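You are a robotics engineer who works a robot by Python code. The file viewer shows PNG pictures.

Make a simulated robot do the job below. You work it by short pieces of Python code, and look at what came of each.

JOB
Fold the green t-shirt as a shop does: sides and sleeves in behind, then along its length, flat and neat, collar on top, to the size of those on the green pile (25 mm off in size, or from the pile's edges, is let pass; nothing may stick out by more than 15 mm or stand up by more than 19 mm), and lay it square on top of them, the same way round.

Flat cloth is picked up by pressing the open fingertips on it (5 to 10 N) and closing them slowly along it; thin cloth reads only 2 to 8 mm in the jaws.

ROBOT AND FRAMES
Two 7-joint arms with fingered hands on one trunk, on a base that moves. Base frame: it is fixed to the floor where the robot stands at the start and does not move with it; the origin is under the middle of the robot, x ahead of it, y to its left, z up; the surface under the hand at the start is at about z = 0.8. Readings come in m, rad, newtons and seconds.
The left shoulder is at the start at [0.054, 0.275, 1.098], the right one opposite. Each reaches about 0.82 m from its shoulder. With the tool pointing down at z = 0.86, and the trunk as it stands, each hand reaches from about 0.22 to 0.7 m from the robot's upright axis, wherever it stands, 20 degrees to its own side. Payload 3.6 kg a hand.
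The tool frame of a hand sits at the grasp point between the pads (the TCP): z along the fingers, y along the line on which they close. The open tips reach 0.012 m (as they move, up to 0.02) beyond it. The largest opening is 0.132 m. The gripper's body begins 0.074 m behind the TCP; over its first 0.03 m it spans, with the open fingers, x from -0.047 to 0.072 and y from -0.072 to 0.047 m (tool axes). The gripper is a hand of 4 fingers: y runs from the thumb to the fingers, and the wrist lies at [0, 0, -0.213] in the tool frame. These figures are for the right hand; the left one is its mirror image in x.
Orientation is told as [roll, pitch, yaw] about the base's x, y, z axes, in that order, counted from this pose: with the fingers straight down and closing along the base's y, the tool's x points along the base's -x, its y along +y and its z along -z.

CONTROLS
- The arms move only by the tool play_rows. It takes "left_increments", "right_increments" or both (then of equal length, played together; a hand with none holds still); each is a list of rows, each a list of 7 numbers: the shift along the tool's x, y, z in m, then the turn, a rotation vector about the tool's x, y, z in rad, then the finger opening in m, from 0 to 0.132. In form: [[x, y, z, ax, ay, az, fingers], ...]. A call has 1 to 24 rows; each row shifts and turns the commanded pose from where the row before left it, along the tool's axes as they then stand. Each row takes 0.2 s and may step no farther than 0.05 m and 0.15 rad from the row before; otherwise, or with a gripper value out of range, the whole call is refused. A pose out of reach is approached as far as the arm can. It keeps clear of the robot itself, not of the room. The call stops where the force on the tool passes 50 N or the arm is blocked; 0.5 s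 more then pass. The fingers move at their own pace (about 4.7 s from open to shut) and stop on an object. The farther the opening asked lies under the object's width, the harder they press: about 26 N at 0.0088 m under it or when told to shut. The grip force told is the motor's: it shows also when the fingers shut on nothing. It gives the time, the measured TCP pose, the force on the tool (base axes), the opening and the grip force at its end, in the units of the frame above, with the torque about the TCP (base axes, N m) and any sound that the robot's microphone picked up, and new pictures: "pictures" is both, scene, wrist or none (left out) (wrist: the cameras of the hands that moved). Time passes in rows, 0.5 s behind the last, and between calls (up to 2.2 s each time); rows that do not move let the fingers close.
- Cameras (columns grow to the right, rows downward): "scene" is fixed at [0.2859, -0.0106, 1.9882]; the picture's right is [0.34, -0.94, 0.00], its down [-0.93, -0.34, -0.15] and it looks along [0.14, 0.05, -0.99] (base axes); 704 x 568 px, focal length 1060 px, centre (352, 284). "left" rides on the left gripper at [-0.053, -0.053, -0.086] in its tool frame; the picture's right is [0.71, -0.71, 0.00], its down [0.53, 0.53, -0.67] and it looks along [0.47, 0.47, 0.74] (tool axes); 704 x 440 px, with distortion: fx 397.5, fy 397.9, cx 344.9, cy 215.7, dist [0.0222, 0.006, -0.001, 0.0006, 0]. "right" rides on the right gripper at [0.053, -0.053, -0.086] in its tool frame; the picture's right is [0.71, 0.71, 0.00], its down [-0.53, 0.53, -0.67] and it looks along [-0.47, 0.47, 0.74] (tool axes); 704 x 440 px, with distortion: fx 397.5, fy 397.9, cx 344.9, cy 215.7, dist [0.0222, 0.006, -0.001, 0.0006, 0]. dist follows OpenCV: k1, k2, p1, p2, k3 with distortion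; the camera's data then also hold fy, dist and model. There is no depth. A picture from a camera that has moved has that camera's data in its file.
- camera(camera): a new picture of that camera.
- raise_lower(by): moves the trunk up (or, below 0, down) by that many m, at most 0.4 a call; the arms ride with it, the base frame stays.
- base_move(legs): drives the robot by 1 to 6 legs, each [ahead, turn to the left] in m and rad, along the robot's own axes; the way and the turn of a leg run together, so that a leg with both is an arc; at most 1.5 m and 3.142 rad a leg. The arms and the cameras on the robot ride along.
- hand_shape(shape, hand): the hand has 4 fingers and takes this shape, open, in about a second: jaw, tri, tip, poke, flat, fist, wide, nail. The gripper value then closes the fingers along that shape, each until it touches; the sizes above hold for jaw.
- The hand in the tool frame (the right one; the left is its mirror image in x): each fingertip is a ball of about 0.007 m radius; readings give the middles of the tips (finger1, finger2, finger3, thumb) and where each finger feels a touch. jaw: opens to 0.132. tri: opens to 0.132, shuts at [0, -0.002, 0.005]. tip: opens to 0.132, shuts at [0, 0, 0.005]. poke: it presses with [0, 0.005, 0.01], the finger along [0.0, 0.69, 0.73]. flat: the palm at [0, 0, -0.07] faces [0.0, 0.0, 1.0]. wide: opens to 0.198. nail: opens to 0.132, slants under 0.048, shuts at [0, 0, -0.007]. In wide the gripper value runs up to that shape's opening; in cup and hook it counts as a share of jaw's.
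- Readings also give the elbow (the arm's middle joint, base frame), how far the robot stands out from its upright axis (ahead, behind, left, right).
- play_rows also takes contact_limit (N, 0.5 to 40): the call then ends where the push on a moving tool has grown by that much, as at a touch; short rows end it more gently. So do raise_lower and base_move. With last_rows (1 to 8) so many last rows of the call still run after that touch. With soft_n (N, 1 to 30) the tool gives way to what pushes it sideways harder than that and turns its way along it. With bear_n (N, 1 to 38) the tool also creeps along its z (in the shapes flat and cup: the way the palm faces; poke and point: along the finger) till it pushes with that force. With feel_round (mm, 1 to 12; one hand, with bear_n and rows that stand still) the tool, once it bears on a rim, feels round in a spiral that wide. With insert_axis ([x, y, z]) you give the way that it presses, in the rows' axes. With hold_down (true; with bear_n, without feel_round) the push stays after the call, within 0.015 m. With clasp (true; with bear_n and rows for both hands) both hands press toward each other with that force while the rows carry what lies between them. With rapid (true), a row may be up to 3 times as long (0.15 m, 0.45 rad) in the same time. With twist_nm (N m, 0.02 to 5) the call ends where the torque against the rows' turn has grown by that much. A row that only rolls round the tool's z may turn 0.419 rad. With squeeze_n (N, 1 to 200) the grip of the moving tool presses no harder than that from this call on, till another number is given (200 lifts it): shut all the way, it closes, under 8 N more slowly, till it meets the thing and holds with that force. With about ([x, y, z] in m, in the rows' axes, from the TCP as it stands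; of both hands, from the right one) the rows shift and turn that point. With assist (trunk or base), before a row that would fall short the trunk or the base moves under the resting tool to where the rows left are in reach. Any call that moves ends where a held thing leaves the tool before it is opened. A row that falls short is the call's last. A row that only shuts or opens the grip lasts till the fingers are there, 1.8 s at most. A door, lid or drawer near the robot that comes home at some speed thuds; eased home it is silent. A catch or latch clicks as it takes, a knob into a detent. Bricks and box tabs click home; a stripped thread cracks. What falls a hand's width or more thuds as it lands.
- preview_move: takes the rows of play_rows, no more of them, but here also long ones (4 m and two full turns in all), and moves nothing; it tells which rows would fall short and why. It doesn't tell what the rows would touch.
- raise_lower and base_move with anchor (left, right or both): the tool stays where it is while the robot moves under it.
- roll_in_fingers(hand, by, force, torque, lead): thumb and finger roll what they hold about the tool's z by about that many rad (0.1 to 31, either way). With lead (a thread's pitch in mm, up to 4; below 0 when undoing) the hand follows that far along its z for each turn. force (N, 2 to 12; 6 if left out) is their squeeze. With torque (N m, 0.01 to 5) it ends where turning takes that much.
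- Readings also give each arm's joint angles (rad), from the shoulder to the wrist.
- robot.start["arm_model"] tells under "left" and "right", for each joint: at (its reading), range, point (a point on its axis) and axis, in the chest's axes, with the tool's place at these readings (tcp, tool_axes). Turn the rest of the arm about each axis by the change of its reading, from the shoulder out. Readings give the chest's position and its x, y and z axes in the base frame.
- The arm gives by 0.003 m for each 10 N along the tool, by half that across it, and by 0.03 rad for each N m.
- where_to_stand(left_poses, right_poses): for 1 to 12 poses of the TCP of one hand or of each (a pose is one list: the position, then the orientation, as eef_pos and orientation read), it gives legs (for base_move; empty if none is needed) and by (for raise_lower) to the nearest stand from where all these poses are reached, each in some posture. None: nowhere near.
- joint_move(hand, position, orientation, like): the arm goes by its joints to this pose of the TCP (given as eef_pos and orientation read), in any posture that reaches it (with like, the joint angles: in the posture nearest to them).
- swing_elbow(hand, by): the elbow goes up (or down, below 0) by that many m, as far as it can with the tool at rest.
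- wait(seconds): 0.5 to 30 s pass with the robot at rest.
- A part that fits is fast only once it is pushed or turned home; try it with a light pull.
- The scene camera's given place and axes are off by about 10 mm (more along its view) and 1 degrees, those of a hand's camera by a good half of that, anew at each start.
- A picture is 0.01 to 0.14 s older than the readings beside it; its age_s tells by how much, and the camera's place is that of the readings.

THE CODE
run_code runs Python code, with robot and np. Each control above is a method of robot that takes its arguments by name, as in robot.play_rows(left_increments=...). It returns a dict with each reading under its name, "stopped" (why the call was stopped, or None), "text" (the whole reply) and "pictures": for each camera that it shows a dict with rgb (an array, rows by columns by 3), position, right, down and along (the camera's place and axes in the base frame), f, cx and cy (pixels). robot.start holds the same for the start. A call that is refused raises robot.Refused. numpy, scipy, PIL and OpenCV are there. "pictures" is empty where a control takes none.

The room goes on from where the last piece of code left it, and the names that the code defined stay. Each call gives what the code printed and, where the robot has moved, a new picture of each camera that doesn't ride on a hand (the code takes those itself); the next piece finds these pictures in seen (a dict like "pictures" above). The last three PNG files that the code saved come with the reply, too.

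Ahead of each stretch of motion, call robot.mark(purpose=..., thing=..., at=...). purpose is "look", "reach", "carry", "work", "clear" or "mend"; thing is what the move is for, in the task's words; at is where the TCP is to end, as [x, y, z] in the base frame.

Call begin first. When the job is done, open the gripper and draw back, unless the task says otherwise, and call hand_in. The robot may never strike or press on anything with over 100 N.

Request:
begin()

```text
The code runs in /workdir/runs/start0.
time: 0.0
left_eef_pos: [0.4685, 0.1933, 1.0627]
left_orientation: [-0.004, 0.0, -0.004]
left_wrist_force: [0.0, 0.0, 0.0]
left_torque: [0.0, 0.0, 0.0]
left_grip_width: 0.1319
left_grip_force: 0.0
left_shape: jaw
left_fingertips: [[-0.0733, -0.0001, 0.0052], [-0.0004, 0.0727, 0.0048], [0.0727, -0.0002, 0.005], [0.0, -0.0729, 0.0055]]
left_joint angles: [1.925, 1.019, -1.36, 1.611, -1.15, 1.703, -0.546]
left_elbow: [0.298, 0.4228, 1.227]
right_eef_pos: [0.4549, -0.1652, 1.1054]
right_orientation: [-0.003, 0.007, -0.005]
right_wrist_force: [0.0, 0.0, 0.0]
right_torque: [0.0, 0.0, 0.0]
right_grip_width: 0.1319
right_grip_force: 0.0
right_shape: jaw
right_fingertips: [[0.0717, -0.0001, 0.0047], [0.0, 0.0717, 0.005], [-0.0713, -0.0002, 0.0054], [0.0004, -0.0726, 0.0049]]
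right_joint angles: [2.192, 0.965, -1.611, 1.541, -0.951, 1.642, 2.566]
right_elbow: [0.278, -0.3899, 1.2849]
trunk travel left (down, up): [-0.35, 0.325]
robot x, y, heading: [-0.0004, -0.0017, 0.001]
stands out: [0.55, 0.26, 0.49, 0.46]
chest position: [0.0141, -0.0002, 1.0731]
chest axes: [[0.998, 0.0, -0.0633], [0.0, 1.0, 0.0], [0.0633, 0.0, 0.998]]
at 0 s; pictures: scene
```

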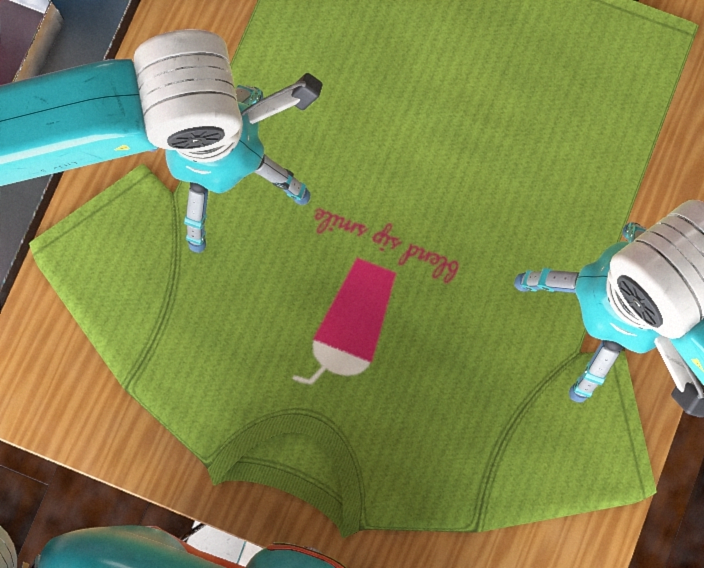

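```python
from PIL import Image
import json
print(robot.start.keys())
for k,v in robot.start.items():
    if k not in('pictures','text'): print(k, v)
pics={}
for c in ['scene','left','right']:
    r=robot.camera(camera=c)
    p=r['pictures'][c]
    pics[c]=p
    print(c,{k:v for k,v in p.items() if k!='rgb'})
    Image.fromarray(p['rgb']).resize((p['rgb'].shape[1]*2,p['rgb'].shape[0]*2),Image.LANCZOS).save(f'{c}0.png')
```

```text
dict_keys(['stopped', 'text', 'time', 'left_eef_pos', 'left_orientation', 'left_wrist_force', 'left_torque', 'left_grip_width', 'left_grip_force', 'left_shape', 'left_fingertips', 'left_joint angles', 'left_elbow', 'right_eef_pos', 'right_orientation', 'right_wrist_force', 'right_torque', 'right_grip_width', 'right_grip_force', 'right_shape', 'right_fingertips', 'right_joint angles', 'right_elbow', 'trunk travel left (down, up)', 'robot x, y, heading', 'stands out', 'chest position', 'chest axes', 'pictures', 'arm_model'])
stopped None
time 0.0
left_eef_pos [0.4685, 0.1933, 1.0627]
left_orientation [-0.004, 0.0, -0.004]
left_wrist_force [0.0, 0.0, 0.0]
left_torque [0.0, 0.0, 0.0]
left_grip_width 0.1319
left_grip_force 0.0
left_shape jaw
left_fingertips [[-0.0733, -0.0001, 0.0052], [-0.0004, 0.0727, 0.0048], [0.0727, -0.0002, 0.005], [0.0, -0.0729, 0.0055]]
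left_joint angles [1.925, 1.019, -1.36, 1.611, -1.15, 1.703, -0.546]
left_elbow [0.298, 0.4228, 1.227]
right_eef_pos [0.4549, -0.1652, 1.1054]
right_orientation [-0.003, 0.007, -0.005]
right_wrist_force [0.0, 0.0, 0.0]
right_torque [0.0, 0.0, 0.0]
right_grip_width 0.1319
right_grip_force 0.0
right_shape jaw
right_fingertips [[0.0717, -0.0001, 0.0047], [0.0, 0.0717, 0.005], [-0.0713, -0.0002, 0.0054], [0.0004, -0.0726, 0.0049]]
right_joint angles [2.192, 0.965, -1.611, 1.541, -0.951, 1.642, 2.566]
right_elbow [0.278, -0.3899, 1.2849]
trunk travel left (down, up) [-0.35, 0.325]
robot x, y, heading [-0.0004, -0.0017, 0.001]
stands out [0.55, 0.26, 0.49, 0.46]
chest position [0.0141, -0.0002, 1.0731]
chest axes [[0.998, 0.0, -0.0633], [0.0, 1.0, 0.0], [0.0633, 0.0, 0.998]]
arm_model {'left': {'at': [1.92492, 1.0198, -1.35909, 1.61059, -1.14965, 1.70327, -0.54629], 'range': [[-1.15192, 2.96706], [-0.40143, 2.56563], [-2.56563, 2.56563], [0.03491, 2.51327], [-2.86234, 2.86234], [-2.00713, 2.00713], [-3.00197, 3.00197]], 'point': [[0.0188, 0.2146, 0.0015], [0.0377, 0.2746, 0.0273], [0.1037, 0.3263, 0.0689], [0.2731, 0.4229, 0.1714], [0.3406, 0.3599, 0.2], [0.4391, 0.1939, 0.2327], [0.4427, 0.1937, 0.1779]], 'axis': [[0.0003, -0.9553, -0.2955], [-0.3476, -0.2772, 0.8957], [-0.7049, -0.5527, -0.4446], [0.4697, 0.1059, -0.8764], [-0.503, 0.848, -0.1671], [0.8541, 0.5173, 0.0538], [-0.0645, 0.0026, 0.9979]], 'slides': [False, False, False, False, False, False, False], 'tcp': [0.4528, 0.1933, 0.0203], 'tool_axes': [[-0.9979, 0.0027, -0.0645], [0.0029, 1.0, -0.0024], [0.0645, -0.0026, -0.9979]]}, 'right': {'at': [2.19248, 0.96587, -1.61059, 1.54095, -0.95033, 1.64235, 2.56528], 'range': [[-1.15192, 2.96706], [-0.40143, 2.56563], [-2.56563, 2.56563], [0.03491, 2.51327], [-2.86234, 2.86234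], [-2.00713, 2.00713], [-3.00197, 3.00197]], 'point': [[0.0188, -0.2146, 0.0014], [0.0352, -0.2732, 0.0319], [0.0949, -0.3158, 0.09], [0.2497, -0.3904, 0.2279], [0.318, -0.3276, 0.2551], [0.4244, -0.1643, 0.2745], [0.4276, -0.1646, 0.2196]], 'axis': [[-0.0003, -0.9553, 0.2955], [0.5832, -0.2402, -0.776], [0.6386, -0.4547, 0.6208], [-0.5628, 0.2741, 0.7798], [0.5436, 0.8334, 0.0994], [-0.8338, 0.5498, -0.0495], [0.0568, -0.0038, -0.9984]], 'slides': [False, False, False, False, False, False, False], 'tcp': [0.4365, -0.1652, 0.062], 'tool_axes': [[-0.9984, 0.0059, -0.0568], [0.0061, 1.0, -0.0035], [0.0568, -0.0038, -0.9984]]}}
scene {'position': array([ 0.2859, -0.0106,  1.9882]), 'right': array([ 0.3441, -0.9389,  0.    ]), 'down': array([-0.9286, -0.3403, -0.1482]), 'along': array([ 0.1391,  0.051 , -0.989 ]), 'f': 1059.9, 'cx': 352.0, 'cy': 284.0, 'age_s': 0.117}
left {'position': array([0.5209, 0.1416, 1.1487]), 'right': array([-0.7093, -0.7049,  0.0023]), 'down': array([-0.525 ,  0.5305,  0.6655]), 'along': array([-0.4703,  0.4709, -0.7463]), 'f': 397.5, 'cx': 344.9, 'cy': 215.7, 'fy': 397.9, 'dist': array([ 0.0222,  0.006 , -0.001 ,  0.0006,  0.    ]), 'model': 'radial', 'age_s': 0.138}
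right {'position': array([ 0.4024, -0.2175,  1.1919]), 'right': array([-0.7027,  0.7115,  0.001 ]), 'down': array([0.5339, 0.5264, 0.6618]), 'along': array([ 0.4704,  0.4655, -0.7498]), 'f': 397.5, 'cx': 344.9, 'cy': 215.7, 'fy': 397.9, 'dist': array([ 0.0222,  0.006 , -0.001 ,  0.0006,  0.    ]), 'model': 'radial', 'age_s': 0.116}
at 0 s; pictures: scene0.png, left0.png, right0.png
```

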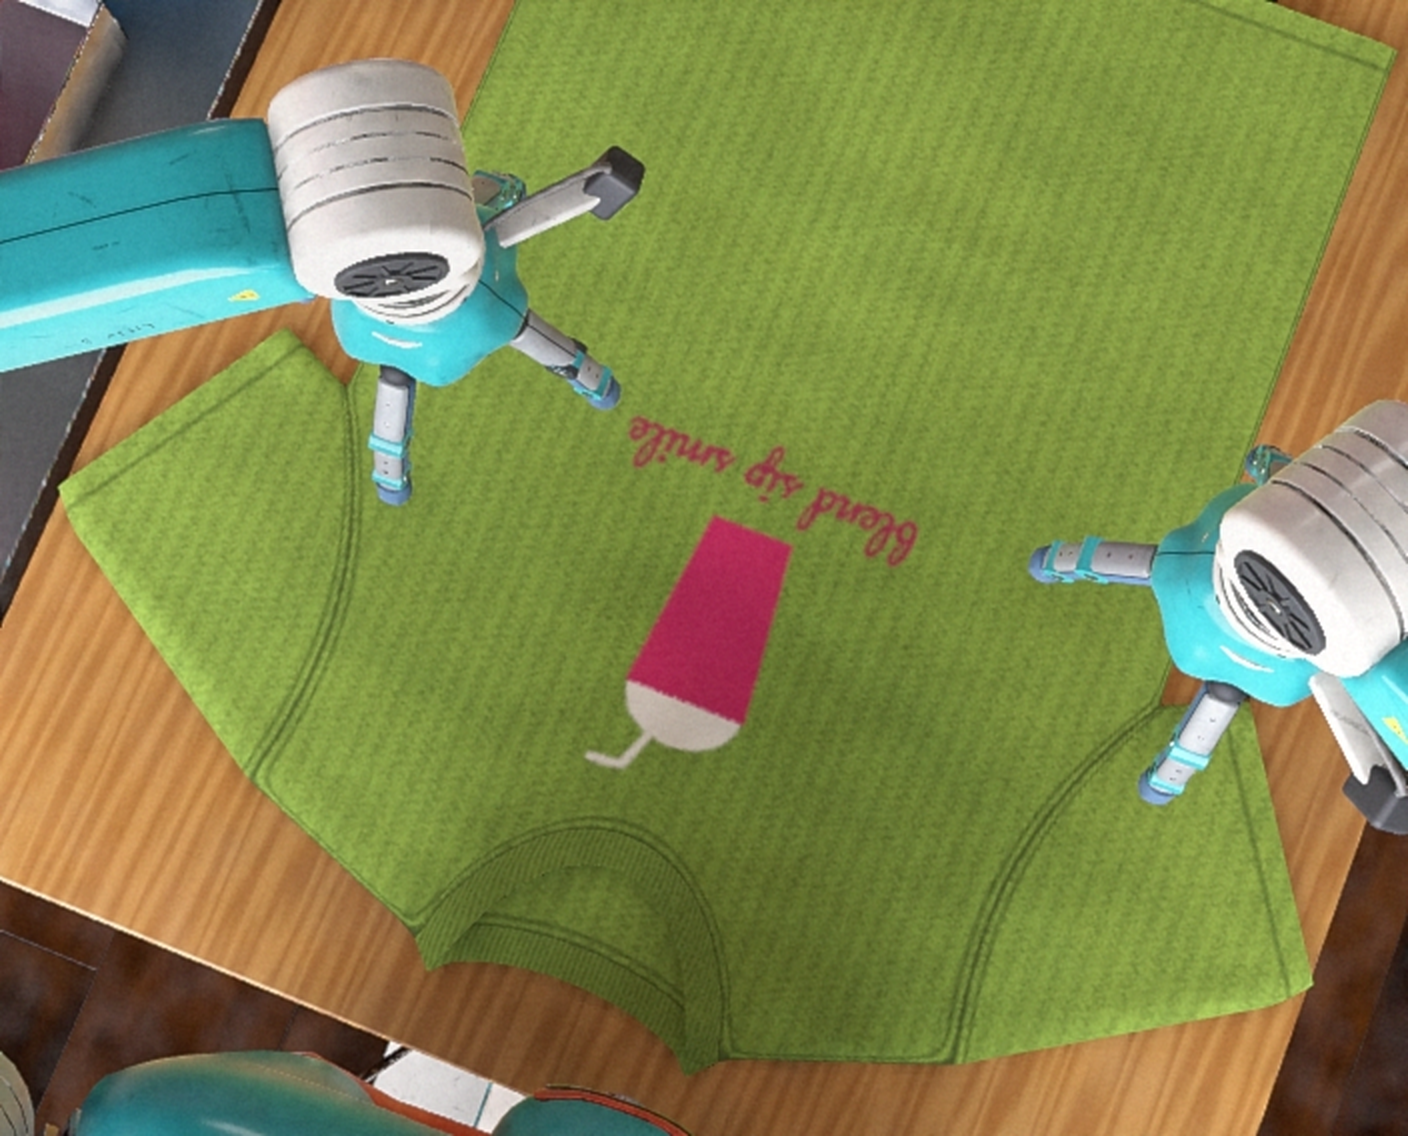

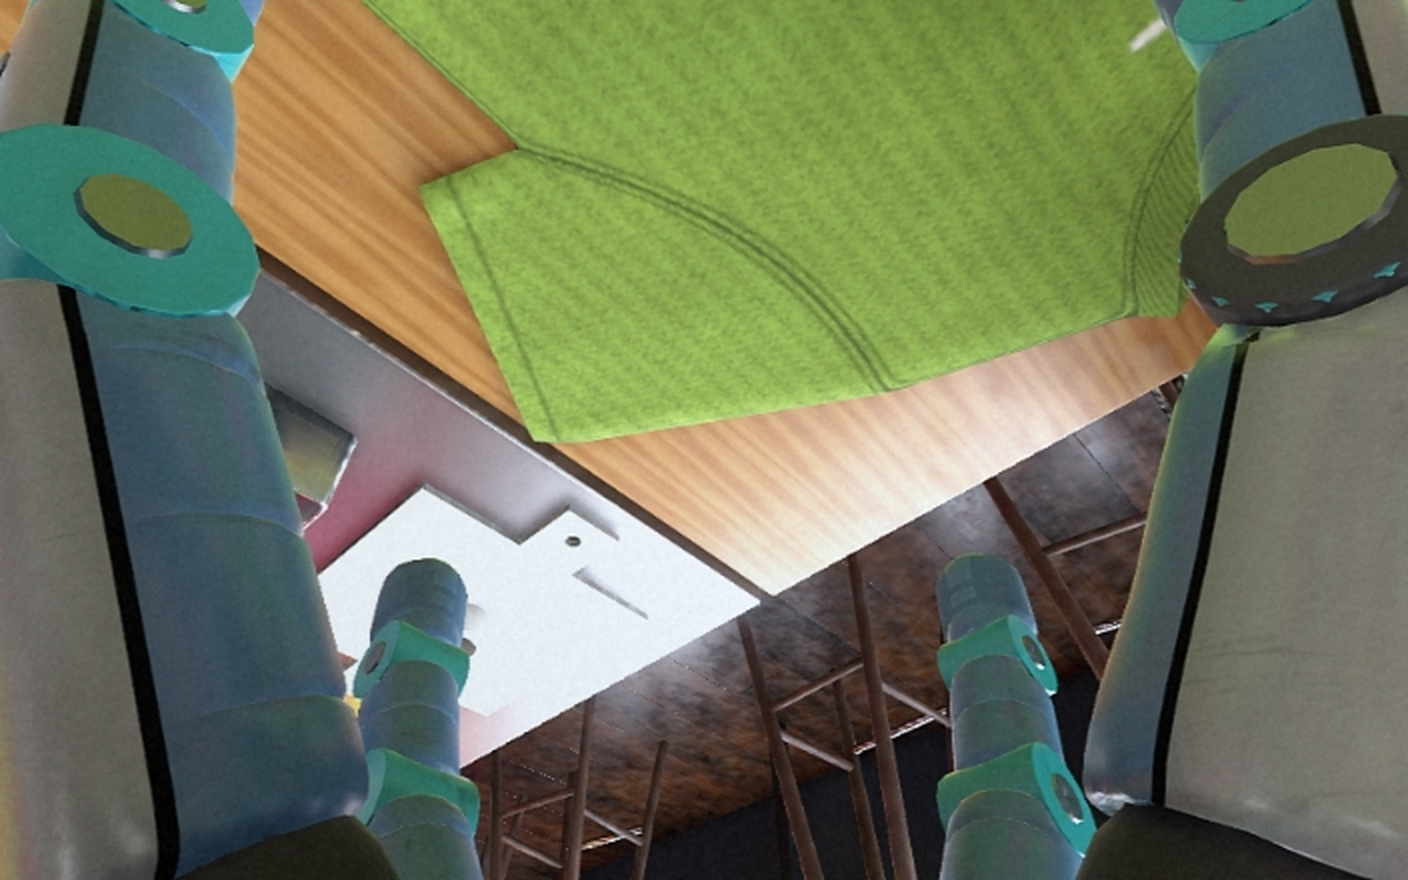

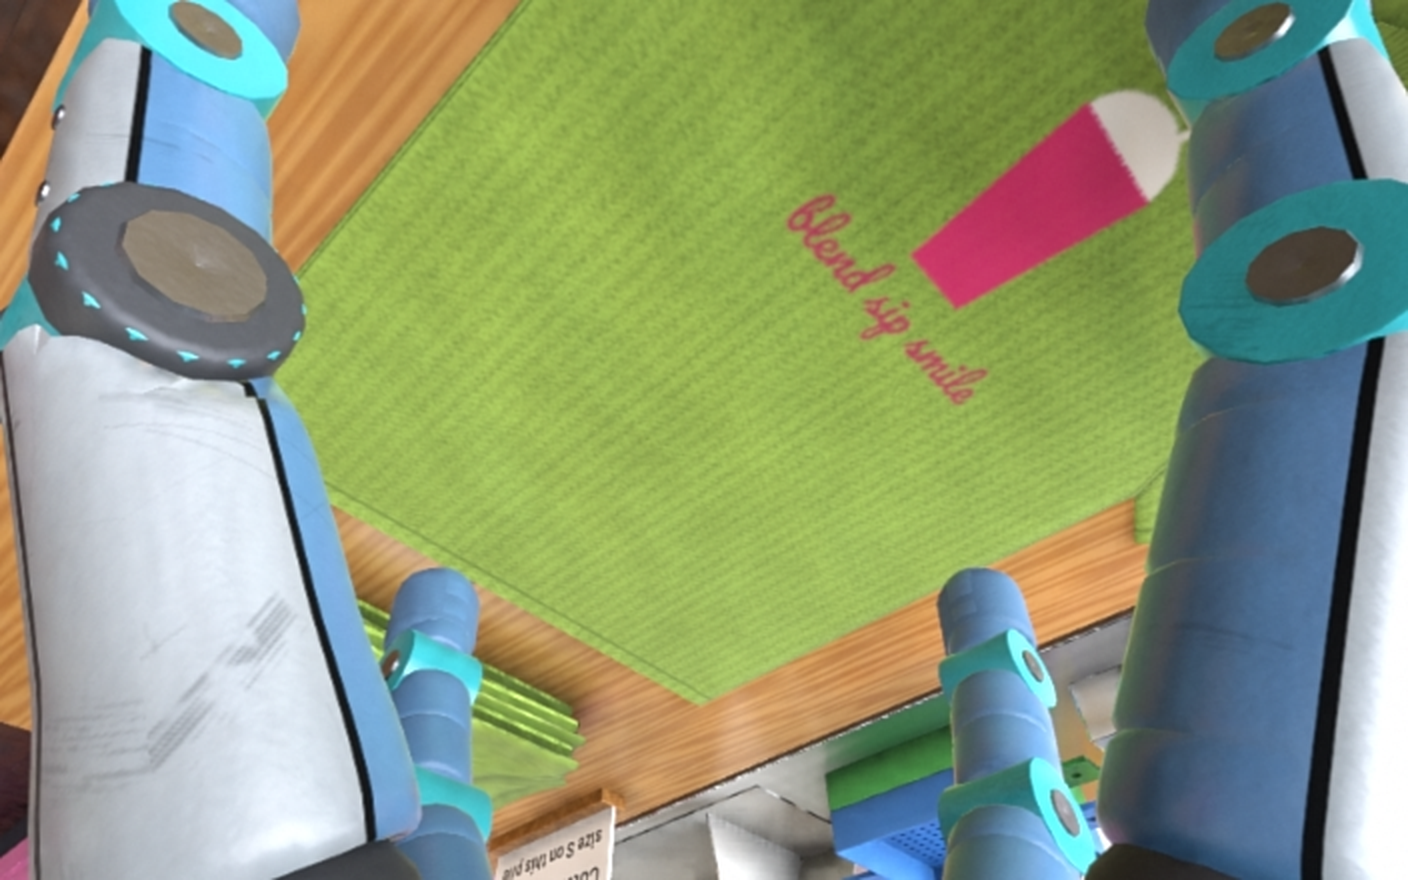

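```python
import cv2
from scipy.spatial.transform import Rotation as Rot
def proj(p,P):
    P=np.asarray(P,float); d=P-p['position']
    X=d@p['right'];Y=d@p['down'];Z=d@p['along']
    x=X/Z;y=Y/Z
    if 'dist' in p:
        k1,k2,p1,p2,k3=p['dist']; r2=x*x+y*y
        rad=1+k1*r2+k2*r2**2+k3*r2**3
        x,y=x*rad+2*p1*x*y+p2*(r2+2*x*x), y*rad+p1*(r2+2*y*y)+2*p2*x*y
    u=p['f']*x+p['cx']; v=p.get('fy',p['f'])*y+p['cy']
    u=np.where(Z>0.01,u,-1e4); v=np.where(Z>0.01,v,-1e4)
    return np.stack([u,v],-1)
def ray(p,u,v):
    if 'dist' in p:
        K=np.array([[p['f'],0,p['cx']],[0,p['fy'],p['cy']],[0,0,1.]])
        x,y=cv2.undistortPoints(np.array([[[u,v]]],float),K,np.array(p['dist'],float))[0,0]
    else:
        x=(u-p['cx'])/p['f'];y=(v-p['cy'])/p['f']
    d=p['along']+x*p['right']+y*p['down']
    return d/np.linalg.norm(d)
def bp(p,u,v,z=0.8):
    d=ray(p,u,v); t=(z-p['position'][2])/d[2]
    return p['position']+t*d
def tri(obs):
    A=np.zeros((3,3));b=np.zeros(3)
    for p,u,v in obs:
        d=ray(p,u,v);M=np.eye(3)-np.outer(d,d);A+=M;b+=M@p['position']
    X=np.linalg.solve(A,b)
    return X,[np.round(proj(p,X)-[u,v],1) for p,u,v in obs]
def ortho(p,xr=(0.05,1.4),yr=(-0.6,0.7),z=0.8,s=800,grid=0.1,name=None):
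    xs=np.arange(xr[1],xr[0],-1/s);ys=np.arange(yr[1],yr[0],-1/s)
    Y,X=np.meshgrid(ys,xs)
    uv=proj(p,np.stack([X,Y,np.full_like(X,z)],-1)).astype(np.float32)
    im=cv2.remap(p['rgb'],uv[...,0],uv[...,1],cv2.INTER_CUBIC)
    im=np.ascontiguousarray(im)
    if grid:
        ov=im.copy()
        for x in np.arange(np.ceil(xr[0]/grid)*grid,xr[1],grid):
            r=int(round((xr[1]-x)*s));cv2.line(ov,(0,r),(im.shape[1],r),(255,255,255),1)
        for y in np.arange(np.ceil(yr[0]/grid)*grid,yr[1],grid):
            c=int(round((yr[1]-y)*s));cv2.line(ov,(c,0),(c,im.shape[0]),(255,255,255),1)
        im=cv2.addWeighted(ov,0.35,im,0.65,0)
        for x in np.arange(np.ceil(xr[0]/grid)*grid,xr[1],grid):
            r=int(round((xr[1]-x)*s));cv2.putText(im,f'{x:.2f}',(2,r-2),0,0.45,(255,255,0),1)
        for y in np.arange(np.ceil(yr[0]/grid)*grid,yr[1],grid):
            c=int(round((yr[1]-y)*s));cv2.putText(im,f'{y:.2f}',(c+2,12),0,0.45,(255,255,0),1)
    if name: Image.fromarray(im).save(name)
    return im
for c in pics: ortho(pics[c],name=f'o_{c}.png')
S=pics['scene']
for n,(u,v) in dict(lsl_top=(60,488),lsl_bot=(283,328),larm=(350,385),lsh=(253,778),lneck=(415,932),lcol=(430,968),rcol=(692,1075),rneck=(725,1060),rsh=(958,1063),rsl_top=(1313,987),rsl_bot=(1250,706),rarm=(1163,705),rhem=(1396,48),lside=(512,0),t1=(0,878),t2=(535,1093),tr1=(1258,1136),tr2=(1368,820),tl1=(0,628),tl2=(280,0)).items():
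    print(n,bp(S,u/2,v/2).round(3))
L=pics['left'];Rr=pics['right']
print(tri([(S,30,244),(L,535/2,441/2)]))
print(tri([(S,283/2,328/2),(L,420/2,187/2)]))
print(tri([(S,253/2,778/2),(L,890/2,391/2)]))
print(tri([(S,714/2,515/2),(Rr,958/2,309/2)]))
print(tri([(S,792/2,546/2),(Rr,912/2,256/2)]))
```

```text
lsl_top [0.37  0.411 0.8  ]
lsl_bot [0.501 0.327 0.8  ]
larm [0.483 0.278 0.8  ]
lsh [0.255 0.246 0.8  ]
lneck [0.207 0.131 0.8  ]
lcol [0.192 0.116 0.8  ]
rcol [ 0.187 -0.04   0.8  ]
rneck [ 0.201 -0.054  0.8  ]
rsh [ 0.244 -0.174  0.8  ]
rsl_top [ 0.349 -0.344  0.8  ]
rsl_bot [ 0.485 -0.264  0.8  ]
rarm [ 0.469 -0.218  0.8  ]
rhem [ 0.884 -0.225  0.8  ]
lside [0.732 0.274 0.8  ]
t1 [0.155 0.357 0.8  ]
t2 [0.149 0.038 0.8  ]
tr1 [ 0.263 -0.34   0.8  ]
tr2 [ 0.447 -0.345  0.8  ]
tl1 [0.284 0.412 0.8  ]
tl2 [0.685 0.402 0.8  ]
(array([0.37103315, 0.40533413, 0.82659196]), [array([-1.9, -3.4]), array([ 4. , -0.9])])
(array([0.49600133, 0.31767131, 0.83890081]), [array([-0.9, -2.3]), array([ 3.6, -0.2])])
(array([0.25637825, 0.24879819, 0.81719044]), [array([-4.9, -2.7]), array([ 4.9, -3.3])])
(array([0.4744206 , 0.05467036, 0.82155801]), [array([-1.8,  4.7]), array([-4.2,  3.4])])
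(array([0.47252216, 0.00781122, 0.82476093]), [array([-1.8,  4.6]), array([-4.2,  3.6])])
at 0 s; pictures: o_scene.png, o_left.png, o_right.png
```

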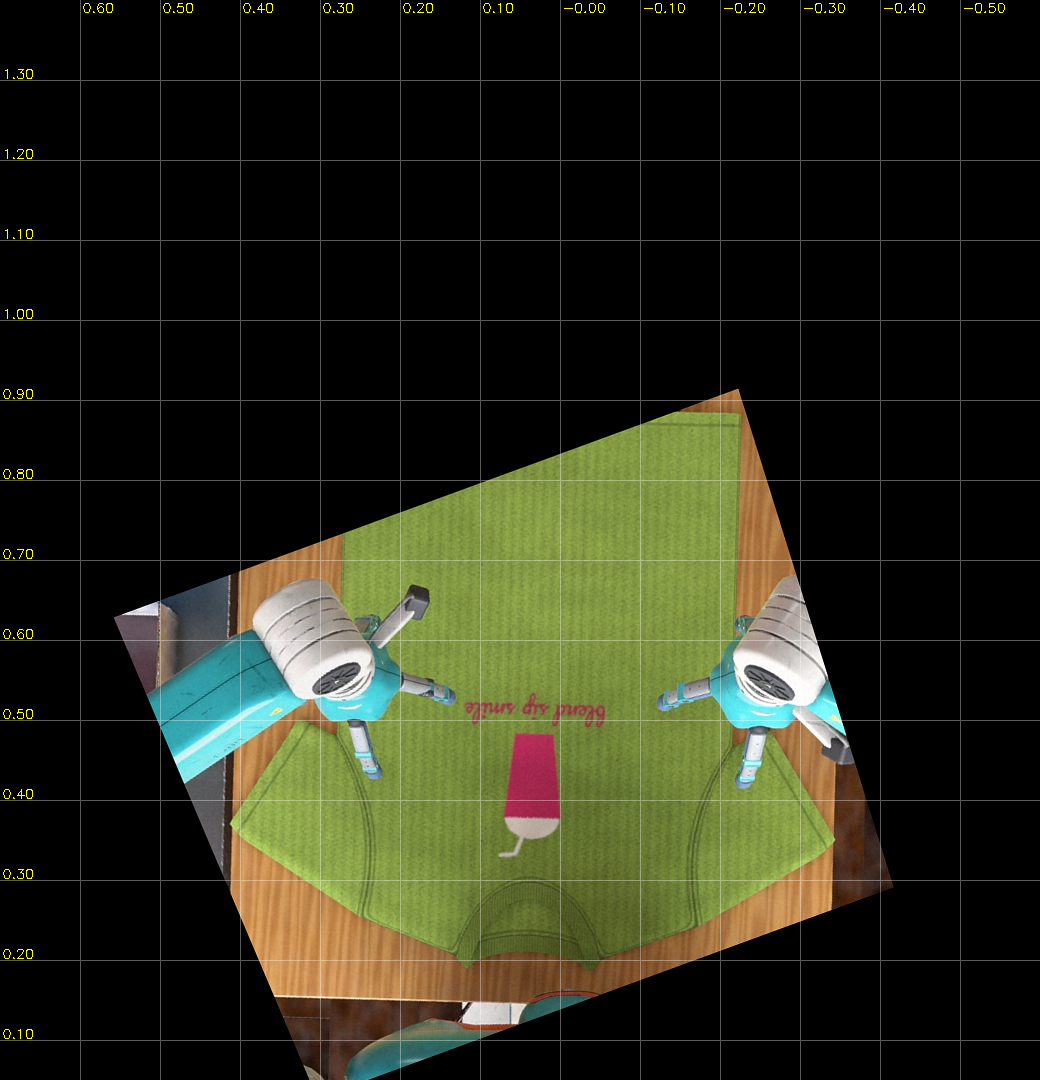

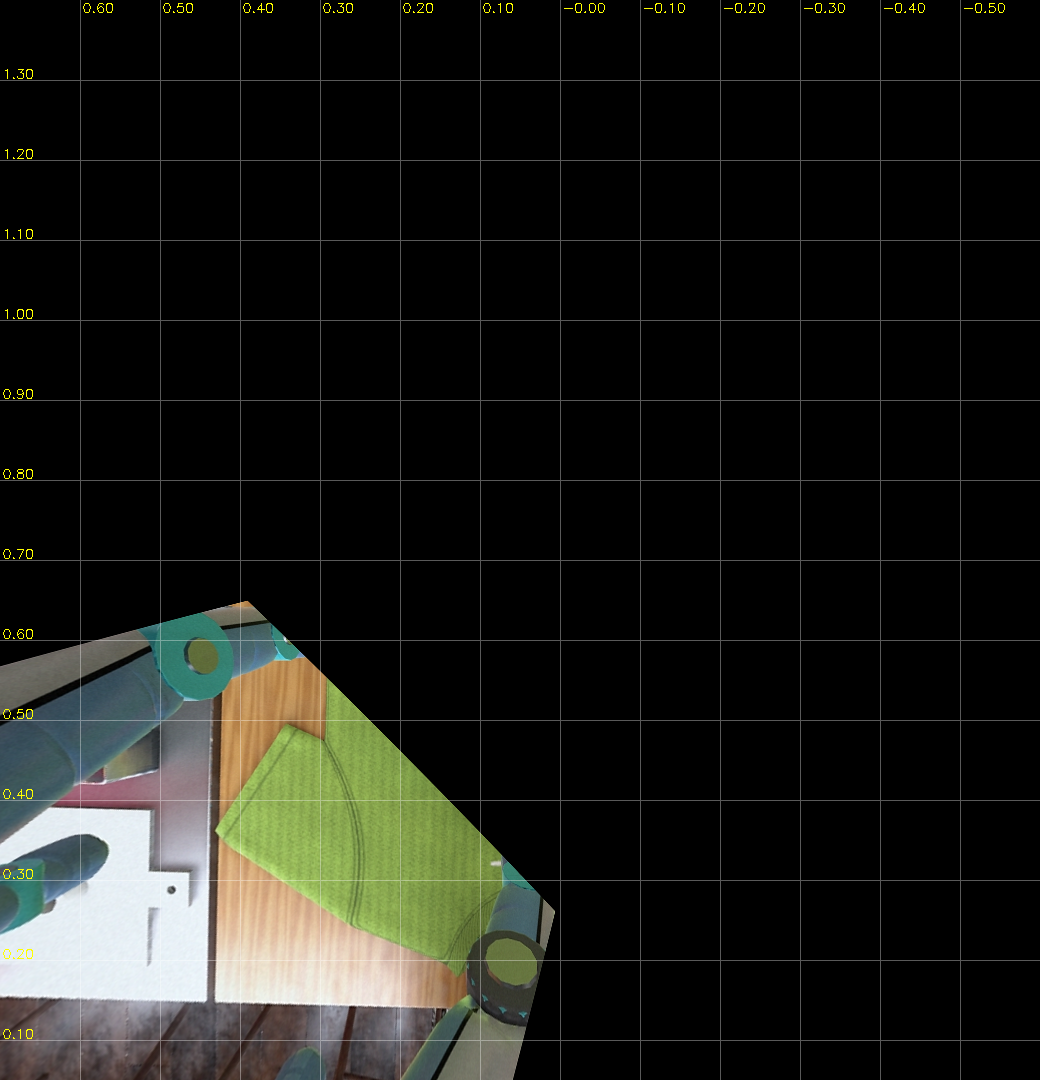

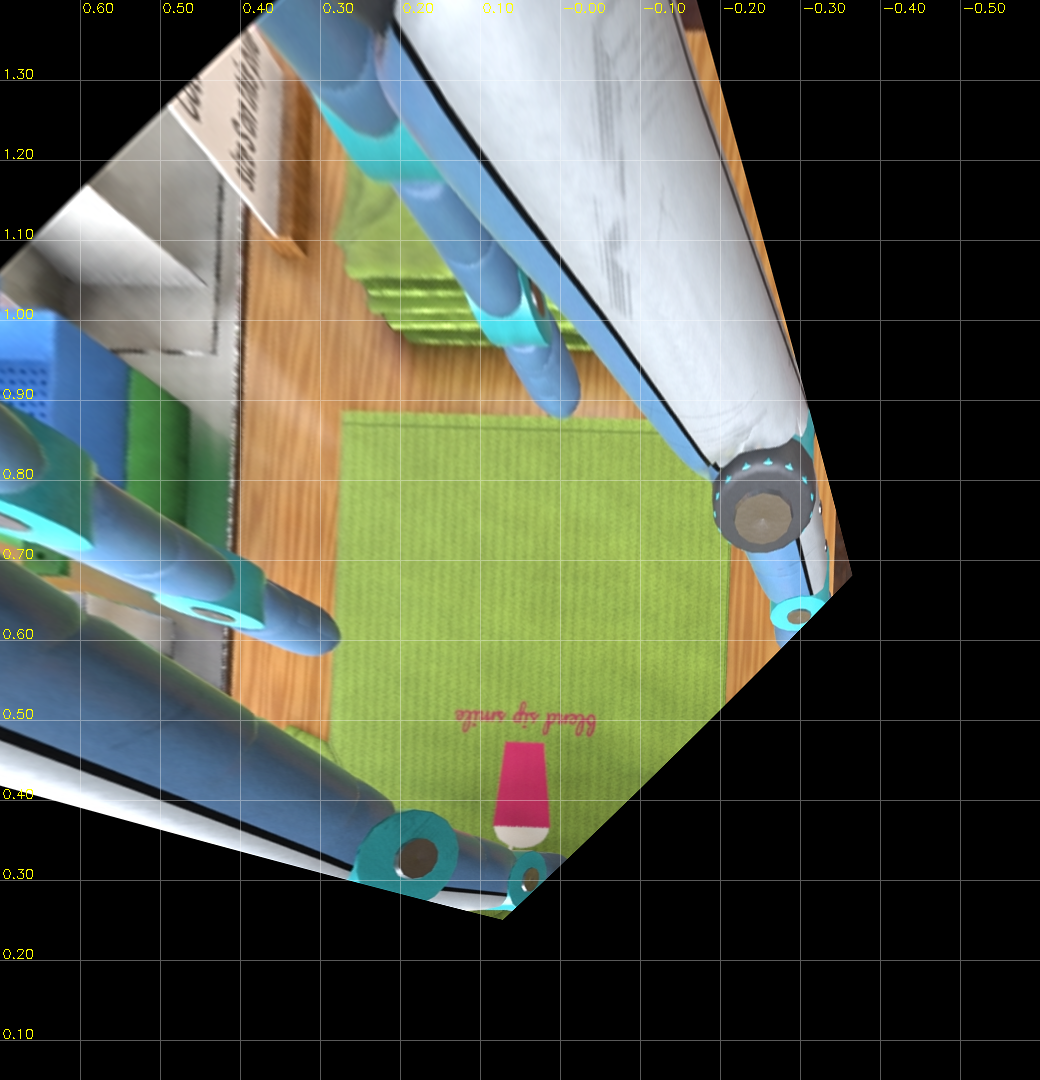

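```python
import os, shutil
print(os.cpu_count(), shutil.which('gcc'), shutil.which('cc'))
h=np.pi/2
for name,l,r in [('far',[[0.22,0.155,0.81,0,0,h]],[[0.86,0.155,0.81,0,0,h]]),
                 ('near',[[0.22,-0.095,0.81,0,0,h]],[[0.86,-0.095,0.81,0,0,h]]),
                 ('both',[[0.22,-0.095,0.81,0,0,h],[0.22,0.155,0.81,0,0,h],[0.22,-0.1,1.08,0,0,h]],[[0.86,-0.095,0.81,0,0,h],[0.86,0.155,0.81,0,0,h],[0.86,-0.1,1.08,0,0,h]]),
                 ('pile',[[0.96,0.15,0.88,0,0,h]],[[1.2,0.15,0.88,0,0,h]])]:
    try:
        o=robot.where_to_stand(left_poses=l,right_poses=r)
        print(name,{k:v for k,v in o.items() if k!='pictures'})
    except Exception as e: print(name,e)
im=pics['right']['rgb'][280:440,150:352]
Image.fromarray(im).rotate(180).resize((202*6,160*6),Image.BICUBIC).save('a.png')
```

```text
2 None None
far {'stopped': None, 'text': 'legs: [[0.0, -0.709], [0.6915, 0.0], [0.0, 2.279]]\nby: 0.0', 'legs': [[0.0, -0.709], [0.6915, 0.0], [0.0, 2.279]], 'by': 0.0}
near {'stopped': None, 'text': 'legs: [[0.0, -0.644], [0.75, 0.0], [0.0, 1.691]]\nby: 0.0', 'legs': [[0.0, -0.644], [0.75, 0.0], [0.0, 1.691]], 'by': 0.0}
both {'stopped': None, 'text': 'legs: [[0.0, -0.709], [0.6915, 0.0], [0.0, 2.279]]\nby: 0.0', 'legs': [[0.0, -0.709], [0.6915, 0.0], [0.0, 2.279]], 'by': 0.0}
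pile {'stopped': None, 'text': 'legs: None\nby: None', 'legs': None, 'by': None}
at 0 s; pictures: scene, a.png
```

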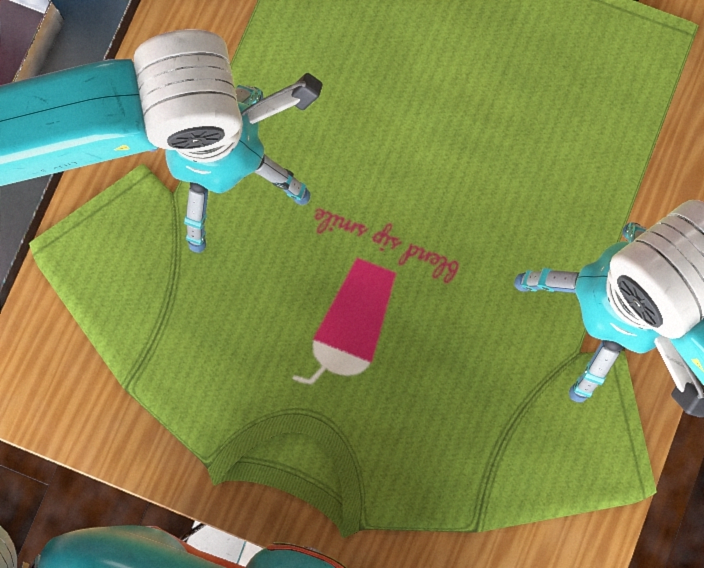

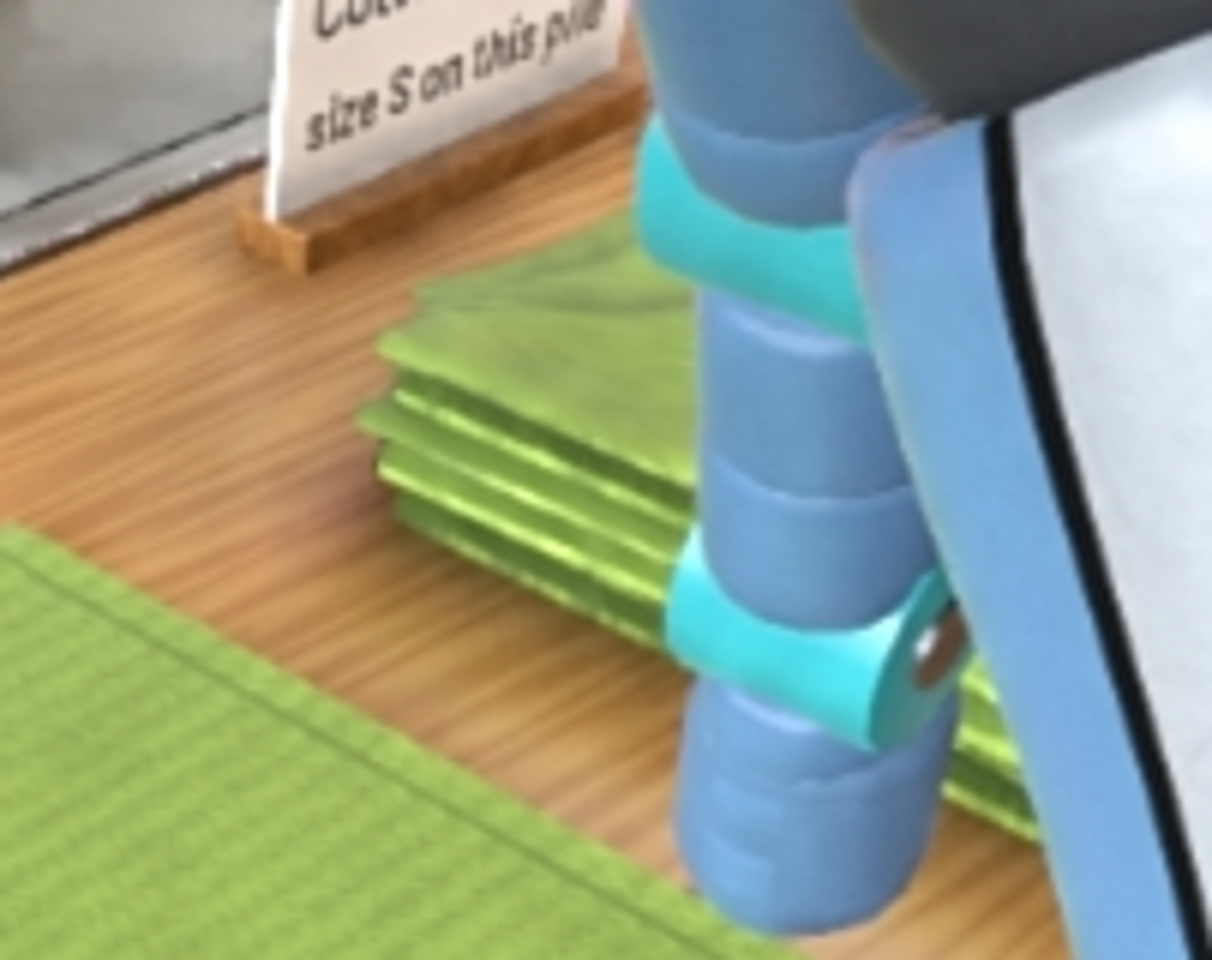

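```python
ortho(pics['left'],xr=(-2,1.5),yr=(-1.5,2.0),z=0,s=280,grid=0.25,name='a.png')
ortho(pics['scene'],xr=(-0.5,1.5),yr=(-1,1.0),z=0,s=450,grid=0.25,name='b.png')
im=pics['left']['rgb'][250:440,220:620].astype(float)
Image.fromarray((255*(im/255)**0.5).astype('uint8')).rotate(180).resize((1200,570),Image.BICUBIC).save('c.png')
try:
    import numba; print('numba')
except Exception as e: print(e)
import scipy; print(scipy.__version__, np.__version__, cv2.__version__)
```

```text
No module named 'numba'
1.16.1 2.3.5 4.12.0
at 0 s; pictures: a.png, b.png, c.png
```

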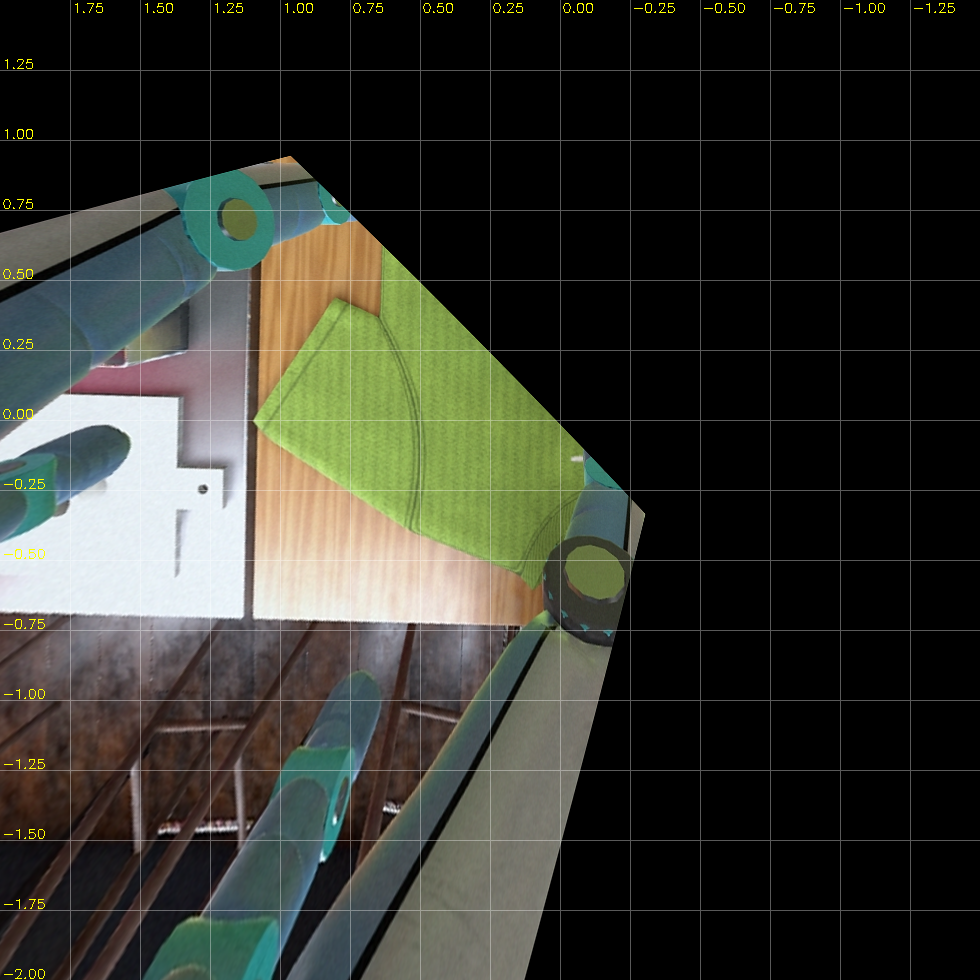

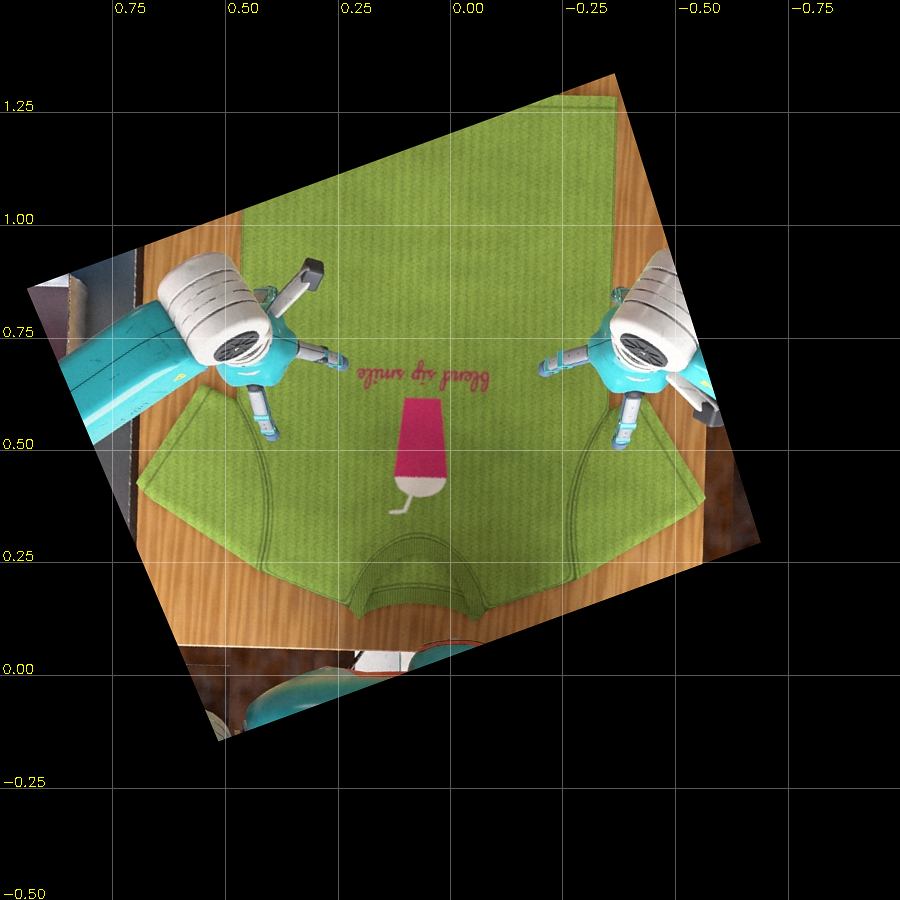

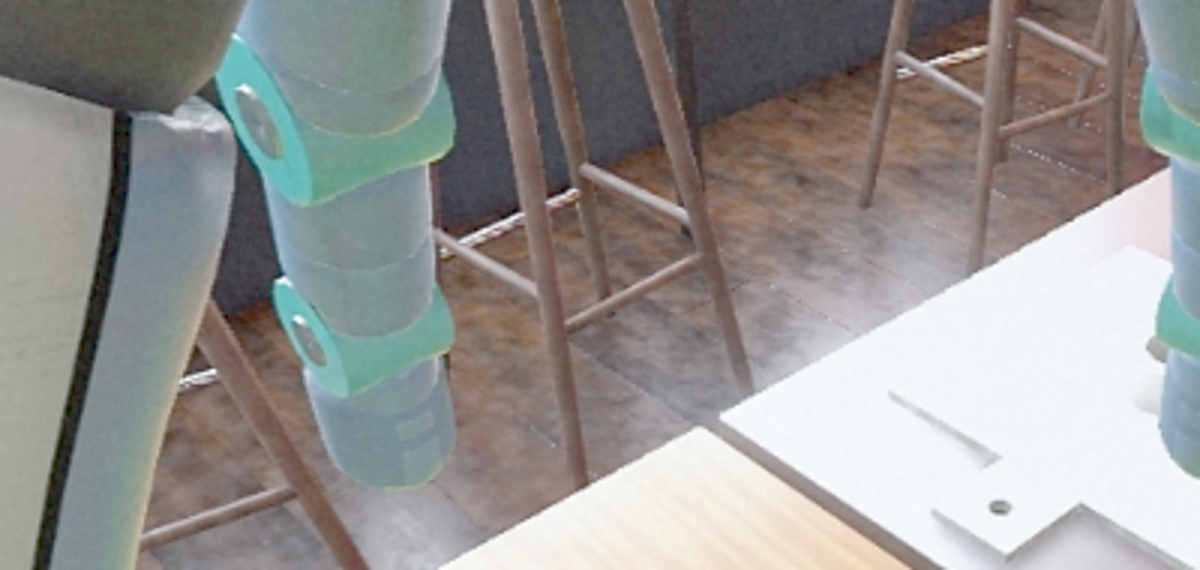

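```python
def show(r,keys=None):
    for k,v in r.items():
        if k in('pictures','text','arm_model'): continue
        if keys is None or any(s in k for s in keys): print(k,v)
ALL={}
def snap(tag,cams=('scene','left','right'),save=True,sc=2):
    out={}
    for c in cams:
        p=robot.camera(camera=c)['pictures'][c]; out[c]=p; ALL[tag+'_'+c]=p
        if save:
            im=Image.fromarray(p['rgb'])
            if c!='scene': im=im.rotate(180)
            im.resize((int(im.width*sc),int(im.height*sc)),Image.LANCZOS).save(f'{tag}_{c}.png')
    return out
for c in pics: ALL['p0_'+c]=pics[c]
robot.mark(purpose='reach',thing="green t-shirt, from the table's long side",at=[0.36,0.0,1.06])
r=robot.base_move(legs=[[-0.2,0],[0,-1.571]])
show(r,['stopped','robot x','eef','time'])
P=snap('p1',sc=1.5)
print({k:v for k,v in P['scene'].items() if k!='rgb'})
```

```text
stopped None
time 6.2
left_eef_pos [0.0389, -0.4753, 1.0631]
right_eef_pos [-0.3188, -0.448, 1.1061]
robot x, y, heading [-0.1356, -0.0053, -1.609]
{'position': array([ 0.2859, -0.0106,  1.9882]), 'right': array([ 0.3441, -0.9389,  0.    ]), 'down': array([-0.9286, -0.3403, -0.1482]), 'along': array([ 0.1391,  0.051 , -0.989 ]), 'f': 1059.9, 'cx': 352.0, 'cy': 284.0, 'age_s': 0.112}
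at 6 s; pictures: scene, p1_scene.png, p1_left.png, p1_right.png
```

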